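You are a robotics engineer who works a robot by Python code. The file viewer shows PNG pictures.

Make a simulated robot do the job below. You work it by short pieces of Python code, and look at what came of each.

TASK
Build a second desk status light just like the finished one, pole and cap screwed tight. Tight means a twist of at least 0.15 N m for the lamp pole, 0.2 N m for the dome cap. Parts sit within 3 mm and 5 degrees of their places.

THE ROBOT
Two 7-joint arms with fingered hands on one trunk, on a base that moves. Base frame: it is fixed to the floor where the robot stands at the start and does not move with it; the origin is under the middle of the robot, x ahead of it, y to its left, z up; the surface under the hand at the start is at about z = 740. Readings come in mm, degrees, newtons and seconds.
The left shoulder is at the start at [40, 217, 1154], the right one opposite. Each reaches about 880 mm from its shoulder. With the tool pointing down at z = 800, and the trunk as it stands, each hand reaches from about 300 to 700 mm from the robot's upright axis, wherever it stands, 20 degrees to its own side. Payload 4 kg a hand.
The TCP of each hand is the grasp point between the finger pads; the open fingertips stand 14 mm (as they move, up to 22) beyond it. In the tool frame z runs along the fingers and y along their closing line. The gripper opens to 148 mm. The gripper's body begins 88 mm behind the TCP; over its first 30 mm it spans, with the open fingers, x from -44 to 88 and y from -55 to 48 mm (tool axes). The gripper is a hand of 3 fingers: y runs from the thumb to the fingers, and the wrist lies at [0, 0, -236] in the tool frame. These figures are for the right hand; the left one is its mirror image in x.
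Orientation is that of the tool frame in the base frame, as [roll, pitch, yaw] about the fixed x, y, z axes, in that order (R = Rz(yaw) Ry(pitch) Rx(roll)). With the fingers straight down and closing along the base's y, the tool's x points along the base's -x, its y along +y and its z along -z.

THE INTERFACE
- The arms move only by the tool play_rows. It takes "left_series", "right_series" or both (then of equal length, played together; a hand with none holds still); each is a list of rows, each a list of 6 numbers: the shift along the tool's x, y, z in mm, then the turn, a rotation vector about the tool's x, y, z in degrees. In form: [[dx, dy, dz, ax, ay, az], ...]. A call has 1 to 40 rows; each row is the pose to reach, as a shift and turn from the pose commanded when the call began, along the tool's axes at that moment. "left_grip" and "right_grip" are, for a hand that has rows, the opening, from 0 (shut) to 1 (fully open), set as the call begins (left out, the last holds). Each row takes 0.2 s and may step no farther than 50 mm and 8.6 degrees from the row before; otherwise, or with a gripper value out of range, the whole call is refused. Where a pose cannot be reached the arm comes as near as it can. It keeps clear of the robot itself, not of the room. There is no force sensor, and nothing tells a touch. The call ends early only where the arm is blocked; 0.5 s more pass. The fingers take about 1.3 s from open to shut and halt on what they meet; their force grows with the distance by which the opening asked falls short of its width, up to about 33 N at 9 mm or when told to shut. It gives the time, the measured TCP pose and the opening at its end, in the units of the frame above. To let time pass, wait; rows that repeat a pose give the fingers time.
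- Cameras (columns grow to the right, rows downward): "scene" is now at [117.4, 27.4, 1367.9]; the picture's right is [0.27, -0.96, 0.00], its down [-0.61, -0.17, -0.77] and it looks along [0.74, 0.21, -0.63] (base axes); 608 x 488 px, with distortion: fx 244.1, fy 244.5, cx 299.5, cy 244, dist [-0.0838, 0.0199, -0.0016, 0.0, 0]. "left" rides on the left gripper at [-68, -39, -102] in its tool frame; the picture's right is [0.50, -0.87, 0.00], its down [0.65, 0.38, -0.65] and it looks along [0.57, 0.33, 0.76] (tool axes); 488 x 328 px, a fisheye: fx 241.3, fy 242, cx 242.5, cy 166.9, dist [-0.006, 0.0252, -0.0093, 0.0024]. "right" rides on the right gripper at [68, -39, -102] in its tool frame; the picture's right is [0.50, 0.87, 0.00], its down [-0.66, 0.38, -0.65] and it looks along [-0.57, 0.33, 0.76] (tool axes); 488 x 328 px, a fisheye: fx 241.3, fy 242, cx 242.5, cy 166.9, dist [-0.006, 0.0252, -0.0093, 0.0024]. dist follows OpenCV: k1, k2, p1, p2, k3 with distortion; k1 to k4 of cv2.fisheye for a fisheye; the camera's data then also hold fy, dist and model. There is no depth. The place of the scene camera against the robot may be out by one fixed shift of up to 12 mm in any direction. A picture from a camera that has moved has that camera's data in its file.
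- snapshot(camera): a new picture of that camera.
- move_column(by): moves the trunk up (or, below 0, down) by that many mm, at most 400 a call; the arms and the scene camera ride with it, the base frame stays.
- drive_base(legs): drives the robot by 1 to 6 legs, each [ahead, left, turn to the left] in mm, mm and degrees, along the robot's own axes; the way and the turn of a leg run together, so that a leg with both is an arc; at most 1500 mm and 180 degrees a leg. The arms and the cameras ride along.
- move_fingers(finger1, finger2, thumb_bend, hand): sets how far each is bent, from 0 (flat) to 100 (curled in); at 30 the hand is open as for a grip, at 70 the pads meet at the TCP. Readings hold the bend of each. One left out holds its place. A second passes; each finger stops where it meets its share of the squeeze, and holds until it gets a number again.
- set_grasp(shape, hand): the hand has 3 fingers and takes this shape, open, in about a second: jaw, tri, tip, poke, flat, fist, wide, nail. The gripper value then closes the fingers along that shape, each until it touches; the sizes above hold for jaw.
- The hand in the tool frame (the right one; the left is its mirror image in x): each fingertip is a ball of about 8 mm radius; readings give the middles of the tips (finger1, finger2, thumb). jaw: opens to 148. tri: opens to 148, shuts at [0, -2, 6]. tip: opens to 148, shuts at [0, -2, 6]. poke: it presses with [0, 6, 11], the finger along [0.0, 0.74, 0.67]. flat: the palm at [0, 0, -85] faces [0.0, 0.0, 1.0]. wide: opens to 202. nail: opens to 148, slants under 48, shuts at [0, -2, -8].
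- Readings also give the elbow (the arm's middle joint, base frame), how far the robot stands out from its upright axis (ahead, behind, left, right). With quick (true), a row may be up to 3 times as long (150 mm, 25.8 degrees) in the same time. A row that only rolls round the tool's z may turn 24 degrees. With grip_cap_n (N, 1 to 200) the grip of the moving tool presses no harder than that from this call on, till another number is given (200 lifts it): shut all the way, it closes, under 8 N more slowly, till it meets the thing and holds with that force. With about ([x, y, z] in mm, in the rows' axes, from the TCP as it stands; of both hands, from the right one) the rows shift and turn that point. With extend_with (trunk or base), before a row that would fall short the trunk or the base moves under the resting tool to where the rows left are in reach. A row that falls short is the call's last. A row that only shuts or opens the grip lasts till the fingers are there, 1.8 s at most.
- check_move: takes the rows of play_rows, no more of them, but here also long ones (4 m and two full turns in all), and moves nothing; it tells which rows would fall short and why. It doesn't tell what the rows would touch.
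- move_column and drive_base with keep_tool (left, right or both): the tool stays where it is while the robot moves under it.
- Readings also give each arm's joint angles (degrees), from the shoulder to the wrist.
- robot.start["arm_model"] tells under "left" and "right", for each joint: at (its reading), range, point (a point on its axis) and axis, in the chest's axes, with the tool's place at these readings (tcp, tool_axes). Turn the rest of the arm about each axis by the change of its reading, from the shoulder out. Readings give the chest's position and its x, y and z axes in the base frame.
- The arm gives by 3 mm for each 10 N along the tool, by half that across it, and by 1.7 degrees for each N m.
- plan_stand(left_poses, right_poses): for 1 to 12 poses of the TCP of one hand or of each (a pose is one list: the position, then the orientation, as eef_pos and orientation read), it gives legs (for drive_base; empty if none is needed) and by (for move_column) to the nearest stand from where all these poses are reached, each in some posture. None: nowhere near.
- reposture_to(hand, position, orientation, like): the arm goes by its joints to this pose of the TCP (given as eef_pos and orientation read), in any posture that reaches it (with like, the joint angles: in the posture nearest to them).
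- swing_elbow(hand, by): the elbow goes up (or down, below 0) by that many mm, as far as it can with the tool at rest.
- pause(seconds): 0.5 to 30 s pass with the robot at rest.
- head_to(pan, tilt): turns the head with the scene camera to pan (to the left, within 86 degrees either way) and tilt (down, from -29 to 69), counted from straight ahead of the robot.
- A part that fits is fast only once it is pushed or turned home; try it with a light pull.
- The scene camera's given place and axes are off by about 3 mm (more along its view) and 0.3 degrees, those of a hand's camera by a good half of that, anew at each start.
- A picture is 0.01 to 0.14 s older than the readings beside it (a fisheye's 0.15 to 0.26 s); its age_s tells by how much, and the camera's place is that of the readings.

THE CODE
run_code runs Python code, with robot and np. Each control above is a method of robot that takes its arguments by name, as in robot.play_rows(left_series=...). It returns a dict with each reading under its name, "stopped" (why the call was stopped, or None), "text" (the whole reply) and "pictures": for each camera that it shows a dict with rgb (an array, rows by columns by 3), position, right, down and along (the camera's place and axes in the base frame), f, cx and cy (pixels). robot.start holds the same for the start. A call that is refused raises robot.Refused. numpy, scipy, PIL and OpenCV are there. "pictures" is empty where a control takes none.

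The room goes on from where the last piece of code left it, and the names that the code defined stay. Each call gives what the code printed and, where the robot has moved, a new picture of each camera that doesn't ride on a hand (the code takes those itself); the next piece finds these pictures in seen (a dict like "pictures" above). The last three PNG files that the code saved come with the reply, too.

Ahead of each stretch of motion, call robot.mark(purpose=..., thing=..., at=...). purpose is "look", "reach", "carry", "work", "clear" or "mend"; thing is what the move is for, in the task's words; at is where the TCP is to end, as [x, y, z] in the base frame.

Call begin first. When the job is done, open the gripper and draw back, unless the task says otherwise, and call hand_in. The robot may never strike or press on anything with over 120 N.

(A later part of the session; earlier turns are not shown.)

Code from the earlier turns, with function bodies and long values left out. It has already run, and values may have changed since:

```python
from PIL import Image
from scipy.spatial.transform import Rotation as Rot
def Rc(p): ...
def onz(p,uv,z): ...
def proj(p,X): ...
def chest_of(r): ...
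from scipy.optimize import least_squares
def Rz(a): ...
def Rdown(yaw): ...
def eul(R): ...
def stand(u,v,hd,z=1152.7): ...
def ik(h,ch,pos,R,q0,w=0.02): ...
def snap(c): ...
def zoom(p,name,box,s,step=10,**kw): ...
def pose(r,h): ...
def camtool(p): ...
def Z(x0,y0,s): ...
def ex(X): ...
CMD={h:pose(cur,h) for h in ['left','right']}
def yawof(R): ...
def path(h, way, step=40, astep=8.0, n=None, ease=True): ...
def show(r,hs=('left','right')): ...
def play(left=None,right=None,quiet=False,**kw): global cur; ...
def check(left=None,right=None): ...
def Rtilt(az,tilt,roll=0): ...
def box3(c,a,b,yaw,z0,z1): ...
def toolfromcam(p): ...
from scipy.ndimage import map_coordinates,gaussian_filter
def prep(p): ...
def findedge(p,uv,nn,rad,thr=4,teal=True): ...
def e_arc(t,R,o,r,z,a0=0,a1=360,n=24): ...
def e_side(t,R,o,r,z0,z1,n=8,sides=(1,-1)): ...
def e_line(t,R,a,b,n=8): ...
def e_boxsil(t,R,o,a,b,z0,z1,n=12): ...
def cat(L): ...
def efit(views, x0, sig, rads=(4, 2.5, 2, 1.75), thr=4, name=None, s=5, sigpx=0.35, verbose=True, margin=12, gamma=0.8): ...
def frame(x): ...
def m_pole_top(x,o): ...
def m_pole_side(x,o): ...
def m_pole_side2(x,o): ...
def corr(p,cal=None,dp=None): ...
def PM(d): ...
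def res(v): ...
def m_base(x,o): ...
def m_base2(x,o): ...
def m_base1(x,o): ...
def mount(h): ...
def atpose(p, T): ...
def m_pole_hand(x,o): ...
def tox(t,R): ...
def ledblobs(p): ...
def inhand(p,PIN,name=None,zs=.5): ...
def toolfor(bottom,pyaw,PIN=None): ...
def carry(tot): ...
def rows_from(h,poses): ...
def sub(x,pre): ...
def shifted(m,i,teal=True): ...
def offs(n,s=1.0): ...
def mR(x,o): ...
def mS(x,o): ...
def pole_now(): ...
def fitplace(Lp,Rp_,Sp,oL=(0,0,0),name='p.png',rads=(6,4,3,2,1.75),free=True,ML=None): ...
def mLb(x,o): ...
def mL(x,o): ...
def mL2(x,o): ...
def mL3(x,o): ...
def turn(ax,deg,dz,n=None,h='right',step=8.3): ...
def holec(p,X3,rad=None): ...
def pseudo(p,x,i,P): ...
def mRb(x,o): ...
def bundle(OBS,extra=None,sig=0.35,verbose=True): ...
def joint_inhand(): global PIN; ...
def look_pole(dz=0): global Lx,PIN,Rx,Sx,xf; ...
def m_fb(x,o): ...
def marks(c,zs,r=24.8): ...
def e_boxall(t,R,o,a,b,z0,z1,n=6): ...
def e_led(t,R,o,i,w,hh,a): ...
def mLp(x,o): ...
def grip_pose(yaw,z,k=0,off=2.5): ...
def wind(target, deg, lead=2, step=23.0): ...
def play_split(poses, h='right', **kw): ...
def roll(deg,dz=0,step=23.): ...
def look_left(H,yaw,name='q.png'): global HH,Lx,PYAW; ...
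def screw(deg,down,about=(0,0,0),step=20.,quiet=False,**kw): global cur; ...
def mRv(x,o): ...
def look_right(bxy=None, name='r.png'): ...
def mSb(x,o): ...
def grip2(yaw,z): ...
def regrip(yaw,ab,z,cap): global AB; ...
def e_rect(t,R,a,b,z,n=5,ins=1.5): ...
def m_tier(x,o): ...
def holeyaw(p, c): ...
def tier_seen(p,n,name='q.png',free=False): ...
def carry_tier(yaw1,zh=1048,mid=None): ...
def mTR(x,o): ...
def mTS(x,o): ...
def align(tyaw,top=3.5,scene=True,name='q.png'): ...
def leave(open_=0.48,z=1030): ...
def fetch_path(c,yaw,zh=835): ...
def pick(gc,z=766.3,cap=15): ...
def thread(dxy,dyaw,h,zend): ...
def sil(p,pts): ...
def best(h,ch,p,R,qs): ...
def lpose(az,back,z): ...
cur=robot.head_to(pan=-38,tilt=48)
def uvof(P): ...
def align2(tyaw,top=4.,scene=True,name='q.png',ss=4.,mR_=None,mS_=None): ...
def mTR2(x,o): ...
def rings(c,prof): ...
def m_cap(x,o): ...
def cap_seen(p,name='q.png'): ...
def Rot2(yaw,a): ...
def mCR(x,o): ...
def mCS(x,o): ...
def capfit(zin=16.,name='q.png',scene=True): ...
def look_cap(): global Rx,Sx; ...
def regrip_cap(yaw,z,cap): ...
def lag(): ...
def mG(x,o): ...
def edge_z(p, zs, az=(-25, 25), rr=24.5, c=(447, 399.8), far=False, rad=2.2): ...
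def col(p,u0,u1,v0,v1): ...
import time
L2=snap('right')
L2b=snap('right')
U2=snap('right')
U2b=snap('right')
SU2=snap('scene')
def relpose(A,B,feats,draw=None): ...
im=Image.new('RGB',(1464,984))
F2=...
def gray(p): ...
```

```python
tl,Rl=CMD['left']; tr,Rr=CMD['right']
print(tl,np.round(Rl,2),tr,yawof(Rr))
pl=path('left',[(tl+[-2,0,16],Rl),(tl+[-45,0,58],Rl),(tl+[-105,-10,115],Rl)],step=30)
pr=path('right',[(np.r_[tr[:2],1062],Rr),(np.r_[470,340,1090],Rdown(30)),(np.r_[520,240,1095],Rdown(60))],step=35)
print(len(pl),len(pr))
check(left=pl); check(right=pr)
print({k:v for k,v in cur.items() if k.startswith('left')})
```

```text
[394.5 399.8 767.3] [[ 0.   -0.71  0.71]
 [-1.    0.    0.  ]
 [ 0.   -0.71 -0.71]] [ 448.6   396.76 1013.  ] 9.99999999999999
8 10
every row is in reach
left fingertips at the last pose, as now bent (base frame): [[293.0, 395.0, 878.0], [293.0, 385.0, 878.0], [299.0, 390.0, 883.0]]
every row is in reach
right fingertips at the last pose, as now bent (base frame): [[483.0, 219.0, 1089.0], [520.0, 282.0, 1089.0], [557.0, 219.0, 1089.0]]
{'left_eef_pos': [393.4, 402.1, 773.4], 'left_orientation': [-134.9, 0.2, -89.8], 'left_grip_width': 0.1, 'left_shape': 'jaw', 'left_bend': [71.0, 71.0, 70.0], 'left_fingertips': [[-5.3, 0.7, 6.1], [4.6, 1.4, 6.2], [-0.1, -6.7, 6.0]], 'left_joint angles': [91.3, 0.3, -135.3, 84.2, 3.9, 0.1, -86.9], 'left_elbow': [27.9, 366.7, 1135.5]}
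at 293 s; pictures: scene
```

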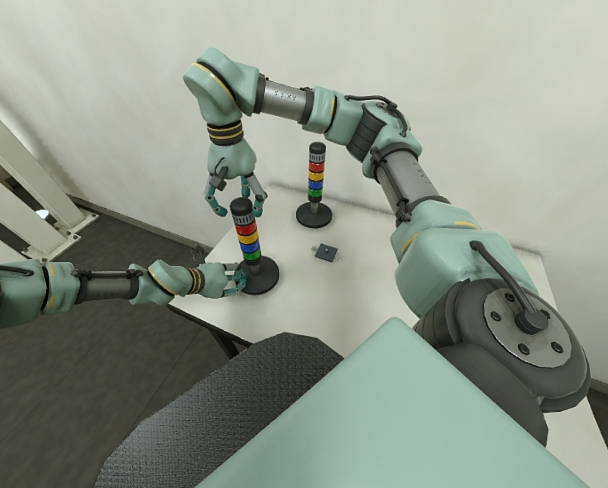

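```python
Sx=snap('scene'); Lx=snap('left')
im=Image.new('RGB',(1400,1000))
im.paste(zoom(Sx,None,(215,188,285,300),8.5,gamma=.75),(0,0)); im.paste(zoom(Sx,None,(290,135,345,235),9.8,gamma=.75),(650,0)); im.save('a.png')
zoom(Lx,None,(0,0,488,328),3).save('b.png')
```

```text
at 293 s; pictures: a.png, b.png
```

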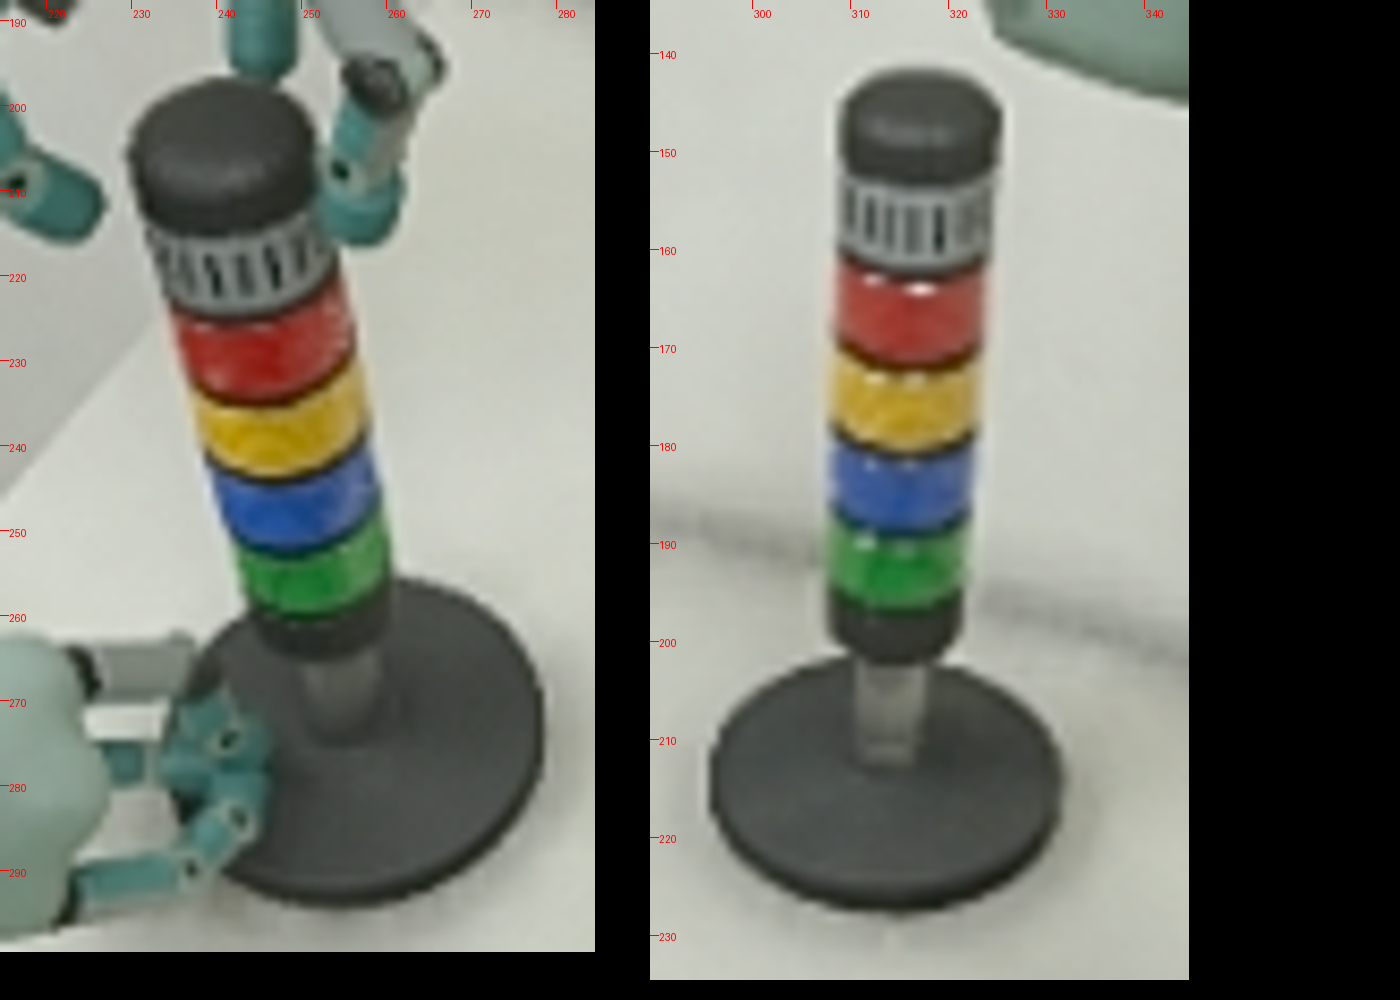

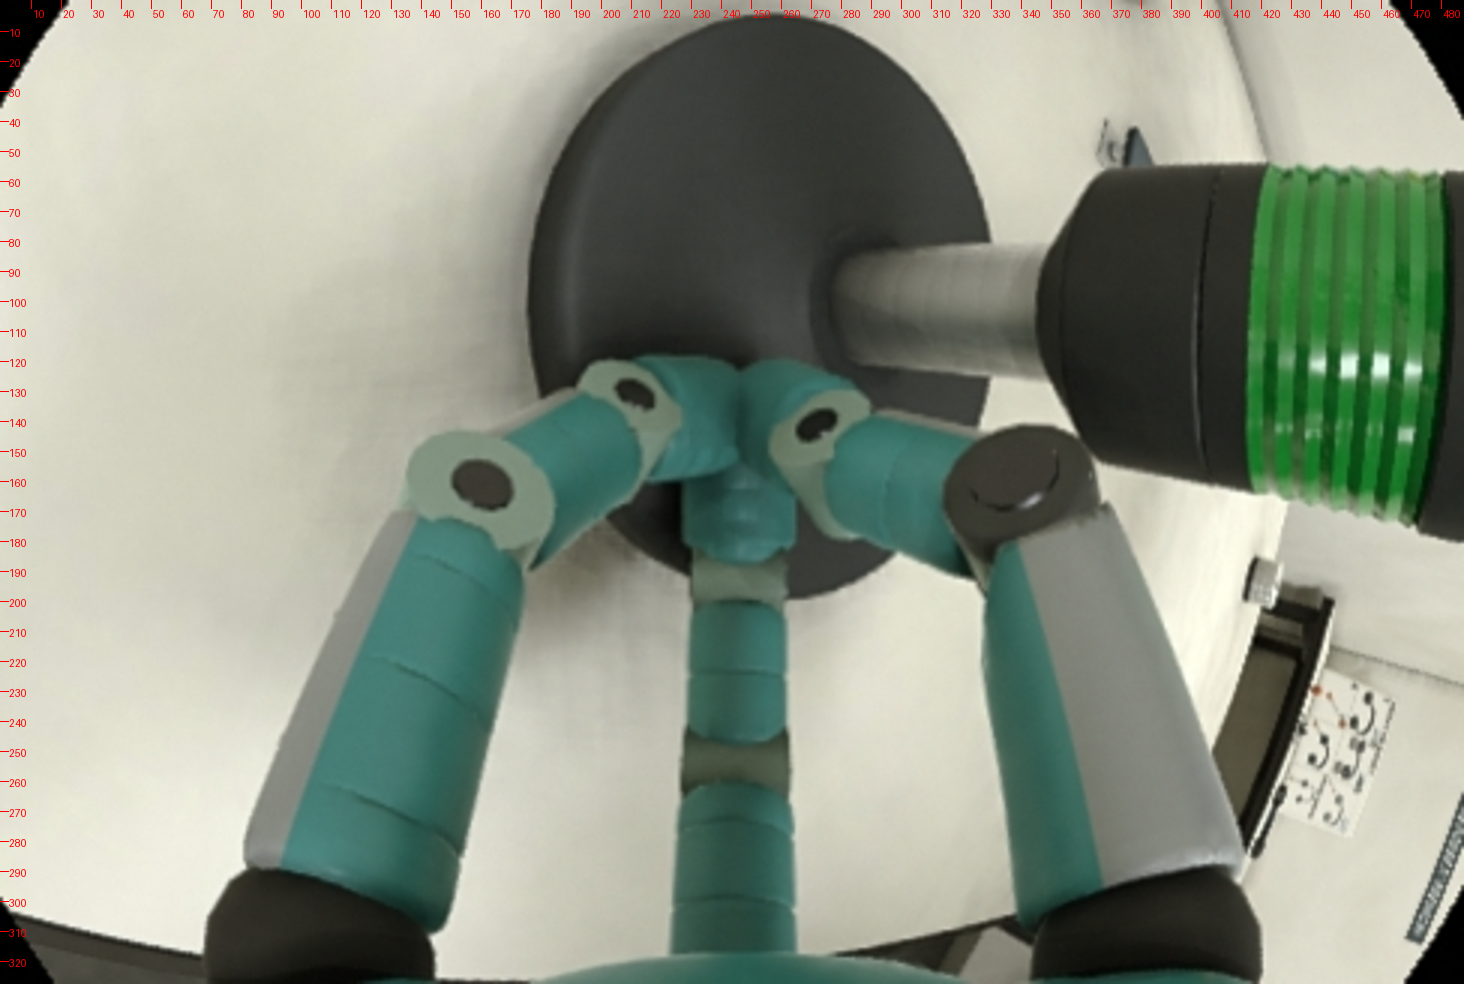

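```python
robot.mark(purpose='clear',thing='desk status light',at=[520,240,1095])
pl1=path('left',[(tl+[-2,0,16],Rl),(tl+[-40,0,54],Rl),(tl+[-70,-4,82],Rl)],step=28)
pr1=path('right',[(np.r_[tr[:2],1058],Rr),(np.r_[tr[0]+6,tr[1]-15,1082],Rdown(16))],step=25,n=len(pl1))
print(len(pl1),len(pr1))
play(left=pl1,right=pr1,right_grip=0.6)
Lm=snap('left'); Rm=snap('right')
pr2=path('right',[(np.r_[520,240,1095],Rdown(60))],step=40)
pl2=path('left',[(tl+[-120,-10,130],Rl)],n=len(pr2))
play(left=pl2,right=pr2,left_grip=1.0,right_grip=1.0,grip_cap_n=200)
time.sleep(1.0)
Sx=snap('scene'); Lx=snap('left'); Rx=snap('right')
im=Image.new('RGB',(1464,984)); 
for k,p in enumerate([Lm,Rm,Lx,Rx]):
    im.paste(Image.fromarray(p['rgb']).resize((732,492),Image.BICUBIC),((k%2)*732,(k//2)*492))
im.save('b.png')
zoom(Sx,None,(200,125,360,305),5.5,gamma=.8).save('a.png')
```

```text
6 6
t 294.5 stopped None chest z 1146.3
  left [324.2 396.8 849.9] err [-0.3  1.   0.6] rot err [0.  0.1 0. ] yaw 90.0 w 0.1 q [103.9, 10.9, -136.6, 102.2, 3.7, -1.7, -84.7] el [-43.6, 366.3, 1209.8]
  right [ 455.2  381.6 1082.4] err [ 0.6  -0.16  0.4 ] rot err [0.  0.  0.1] yaw 16.1 w 88.9 q [103.0, 40.6, -77.0, 96.8, -132.3, 141.4, 159.3] el [636.8, 187.6, 1221.8]
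t 296.6 stopped None chest z 1147.8
  left [274.7 390.2 896.9] err [ 0.2  0.4 -0.4] rot err [-0.   0.2  0.1] yaw 90.1 w 147.6 q [112.3, 18.2, -138.8, 111.6, 2.6, 0.2, -84.5] el [-94.2, 352.7, 1260.5]
  right [ 521.   240.7 1095.8] err [1.  0.7 0.8] rot err [ 0.31 -0.06 -0.2 ] yaw 59.8 w 146.5 q [112.5, 62.9, -79.5, 121.0, -119.9, 141.4, 119.5] el [714.5, 62.0, 1225.3]
at 297 s; pictures: scene, b.png, a.png
```

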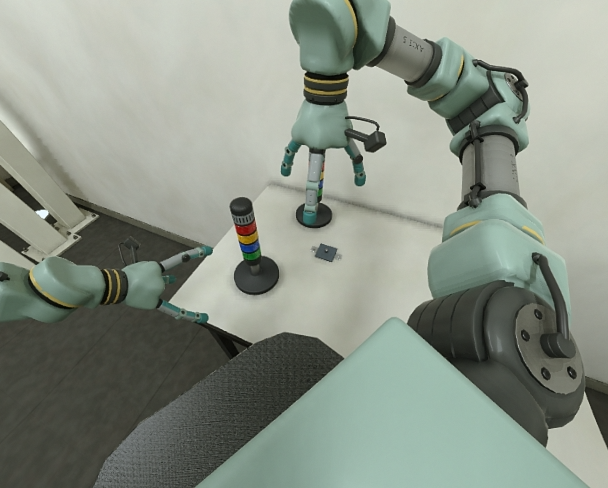

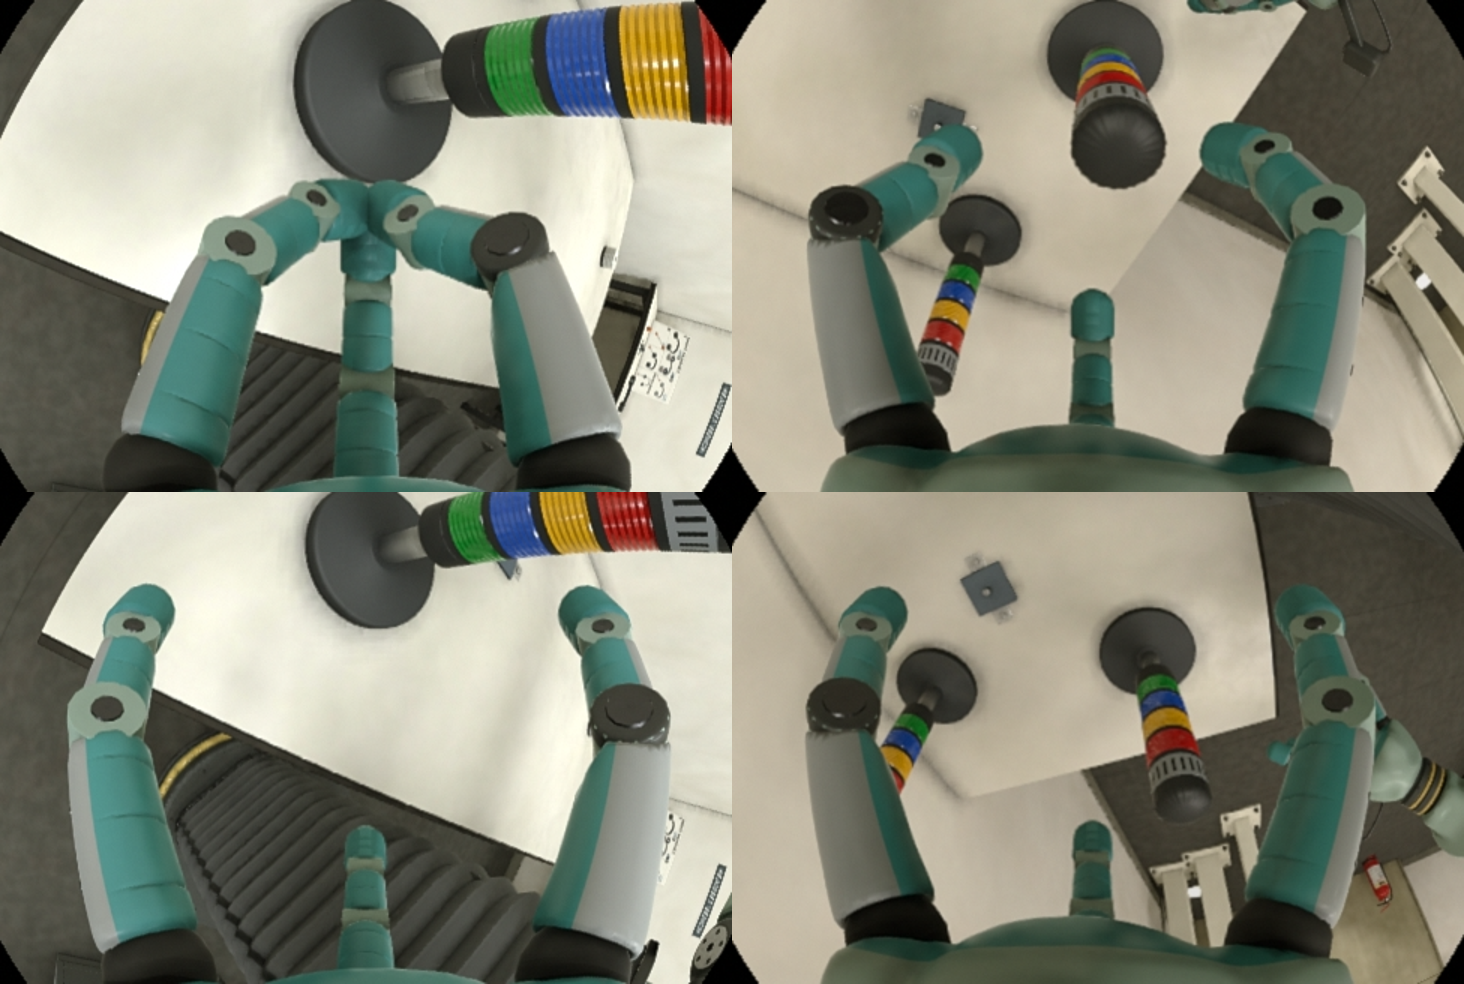

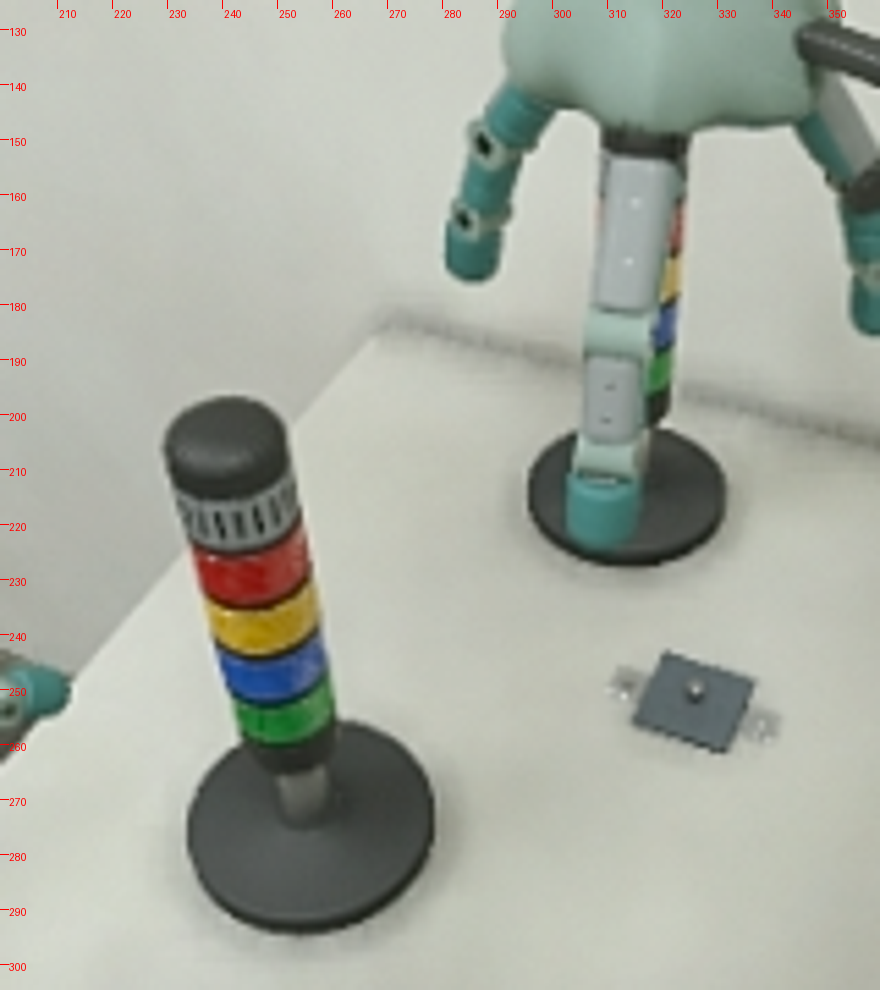

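```python
im=Image.new('RGB',(1460,900))
im.paste(zoom(Lx,None,(408,0,488,55),9,gamma=.55),(0,0)); im.paste(zoom(Rx,None,(260,130,335,230),8.5,gamma=.65),(760,0)); im.save('a.png')
Sold=SU2
# ring heights in the scene picture: new lamp (now) against finished lamp (SU2, unhidden)
def profile(p,c,rr=24.5):
    cc=corr(p); d=np.array(cc['position'][:2])-np.array(c); d/=np.linalg.norm(d)
    zs=np.arange(830,1012,.25); out=[]
    for a in np.linspace(-20,20,9):
        dd=(Rz(a)@np.r_[d,0])[:2]
        uv=proj(cc,np.c_[np.tile(np.array(c)+rr*dd,(len(zs),1)),zs])
        out.append(map_coordinates(p['rgb'].astype(float).max(2),[uv[:,1],uv[:,0]],order=3))
    g=np.mean(out,0); dg=np.gradient(gaussian_filter(g,2))
    ed=[(round(zs[i],1),int(np.sign(dg[i]))) for i in range(2,len(zs)-2) if abs(dg[i])>.9 and abs(dg[i])==np.abs(dg[max(0,i-8):i+9]).max()]
    return ed
print(profile(Sx,(447,399.8)))
print(profile(SU2,(767,446)))
```

```text
[(np.float64(843.5), 1), (np.float64(869.0), -1), (np.float64(875.8), 1), (np.float64(901.8), -1), (np.float64(907.5), 1), (np.float64(934.8), -1), (np.float64(939.8), 1), (np.float64(966.8), -1), (np.float64(972.2), 1), (np.float64(977.8), -1), (np.float64(992.2), 1), (np.float64(997.8), -1), (np.float64(1010.8), 1)]
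[(np.float64(847.2), 1), (np.float64(874.5), -1), (np.float64(880.2), 1), (np.float64(905.8), -1), (np.float64(911.0), 1), (np.float64(938.5), -1), (np.float64(943.5), 1), (np.float64(962.5), -1), (np.float64(966.2), 1), (np.float64(970.5), -1), (np.float64(976.0), 1), (np.float64(980.8), -1), (np.float64(995.8), 1), (np.float64(1001.5), -1)]
at 297 s; pictures: a.png
```

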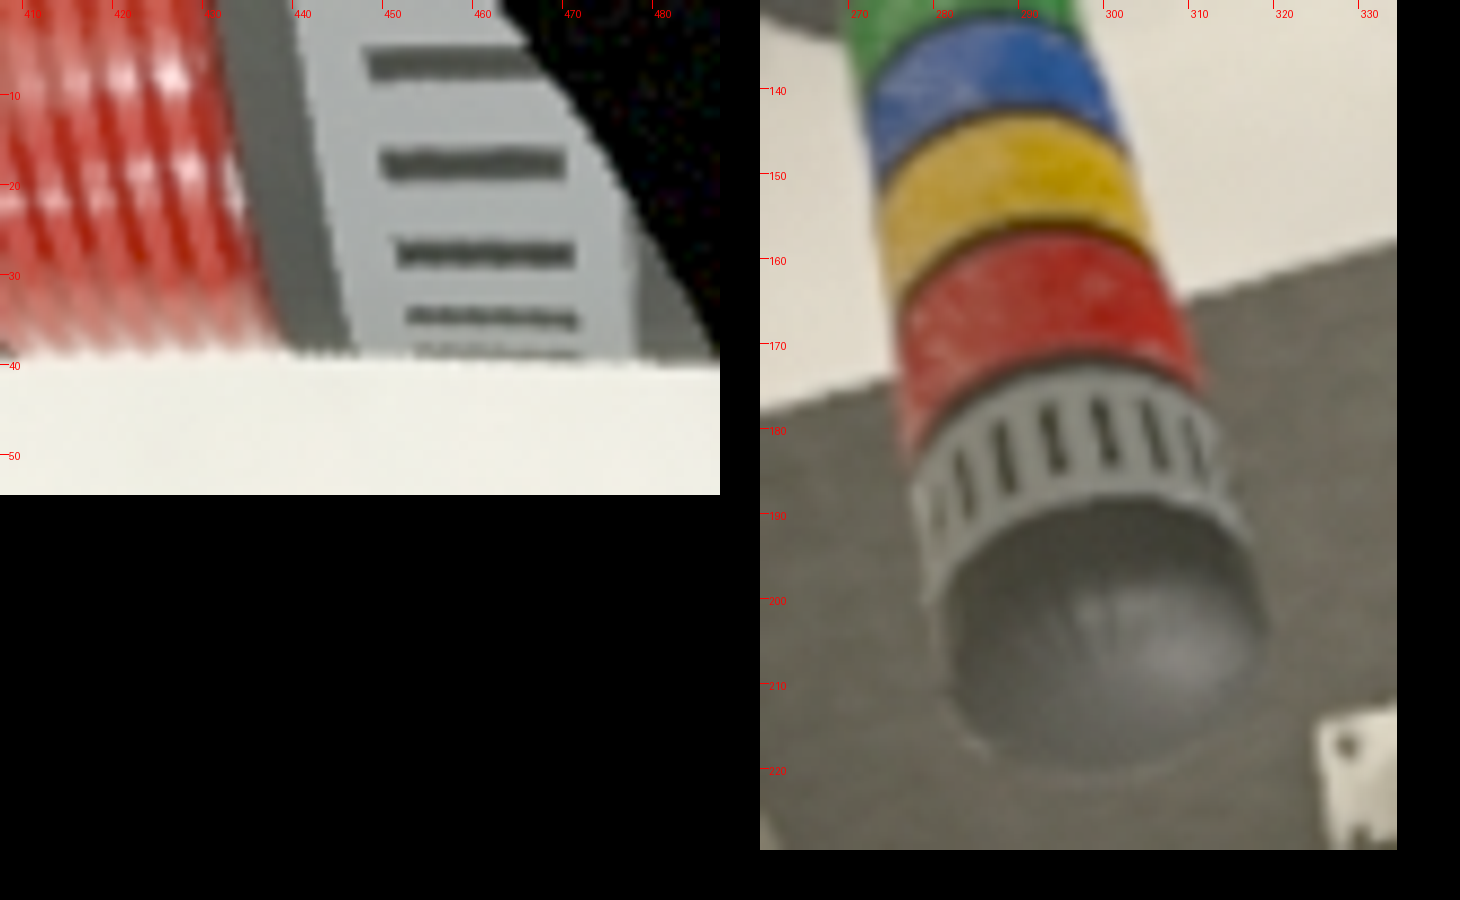

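Request:
hand_in()

```text
Handed in.
```

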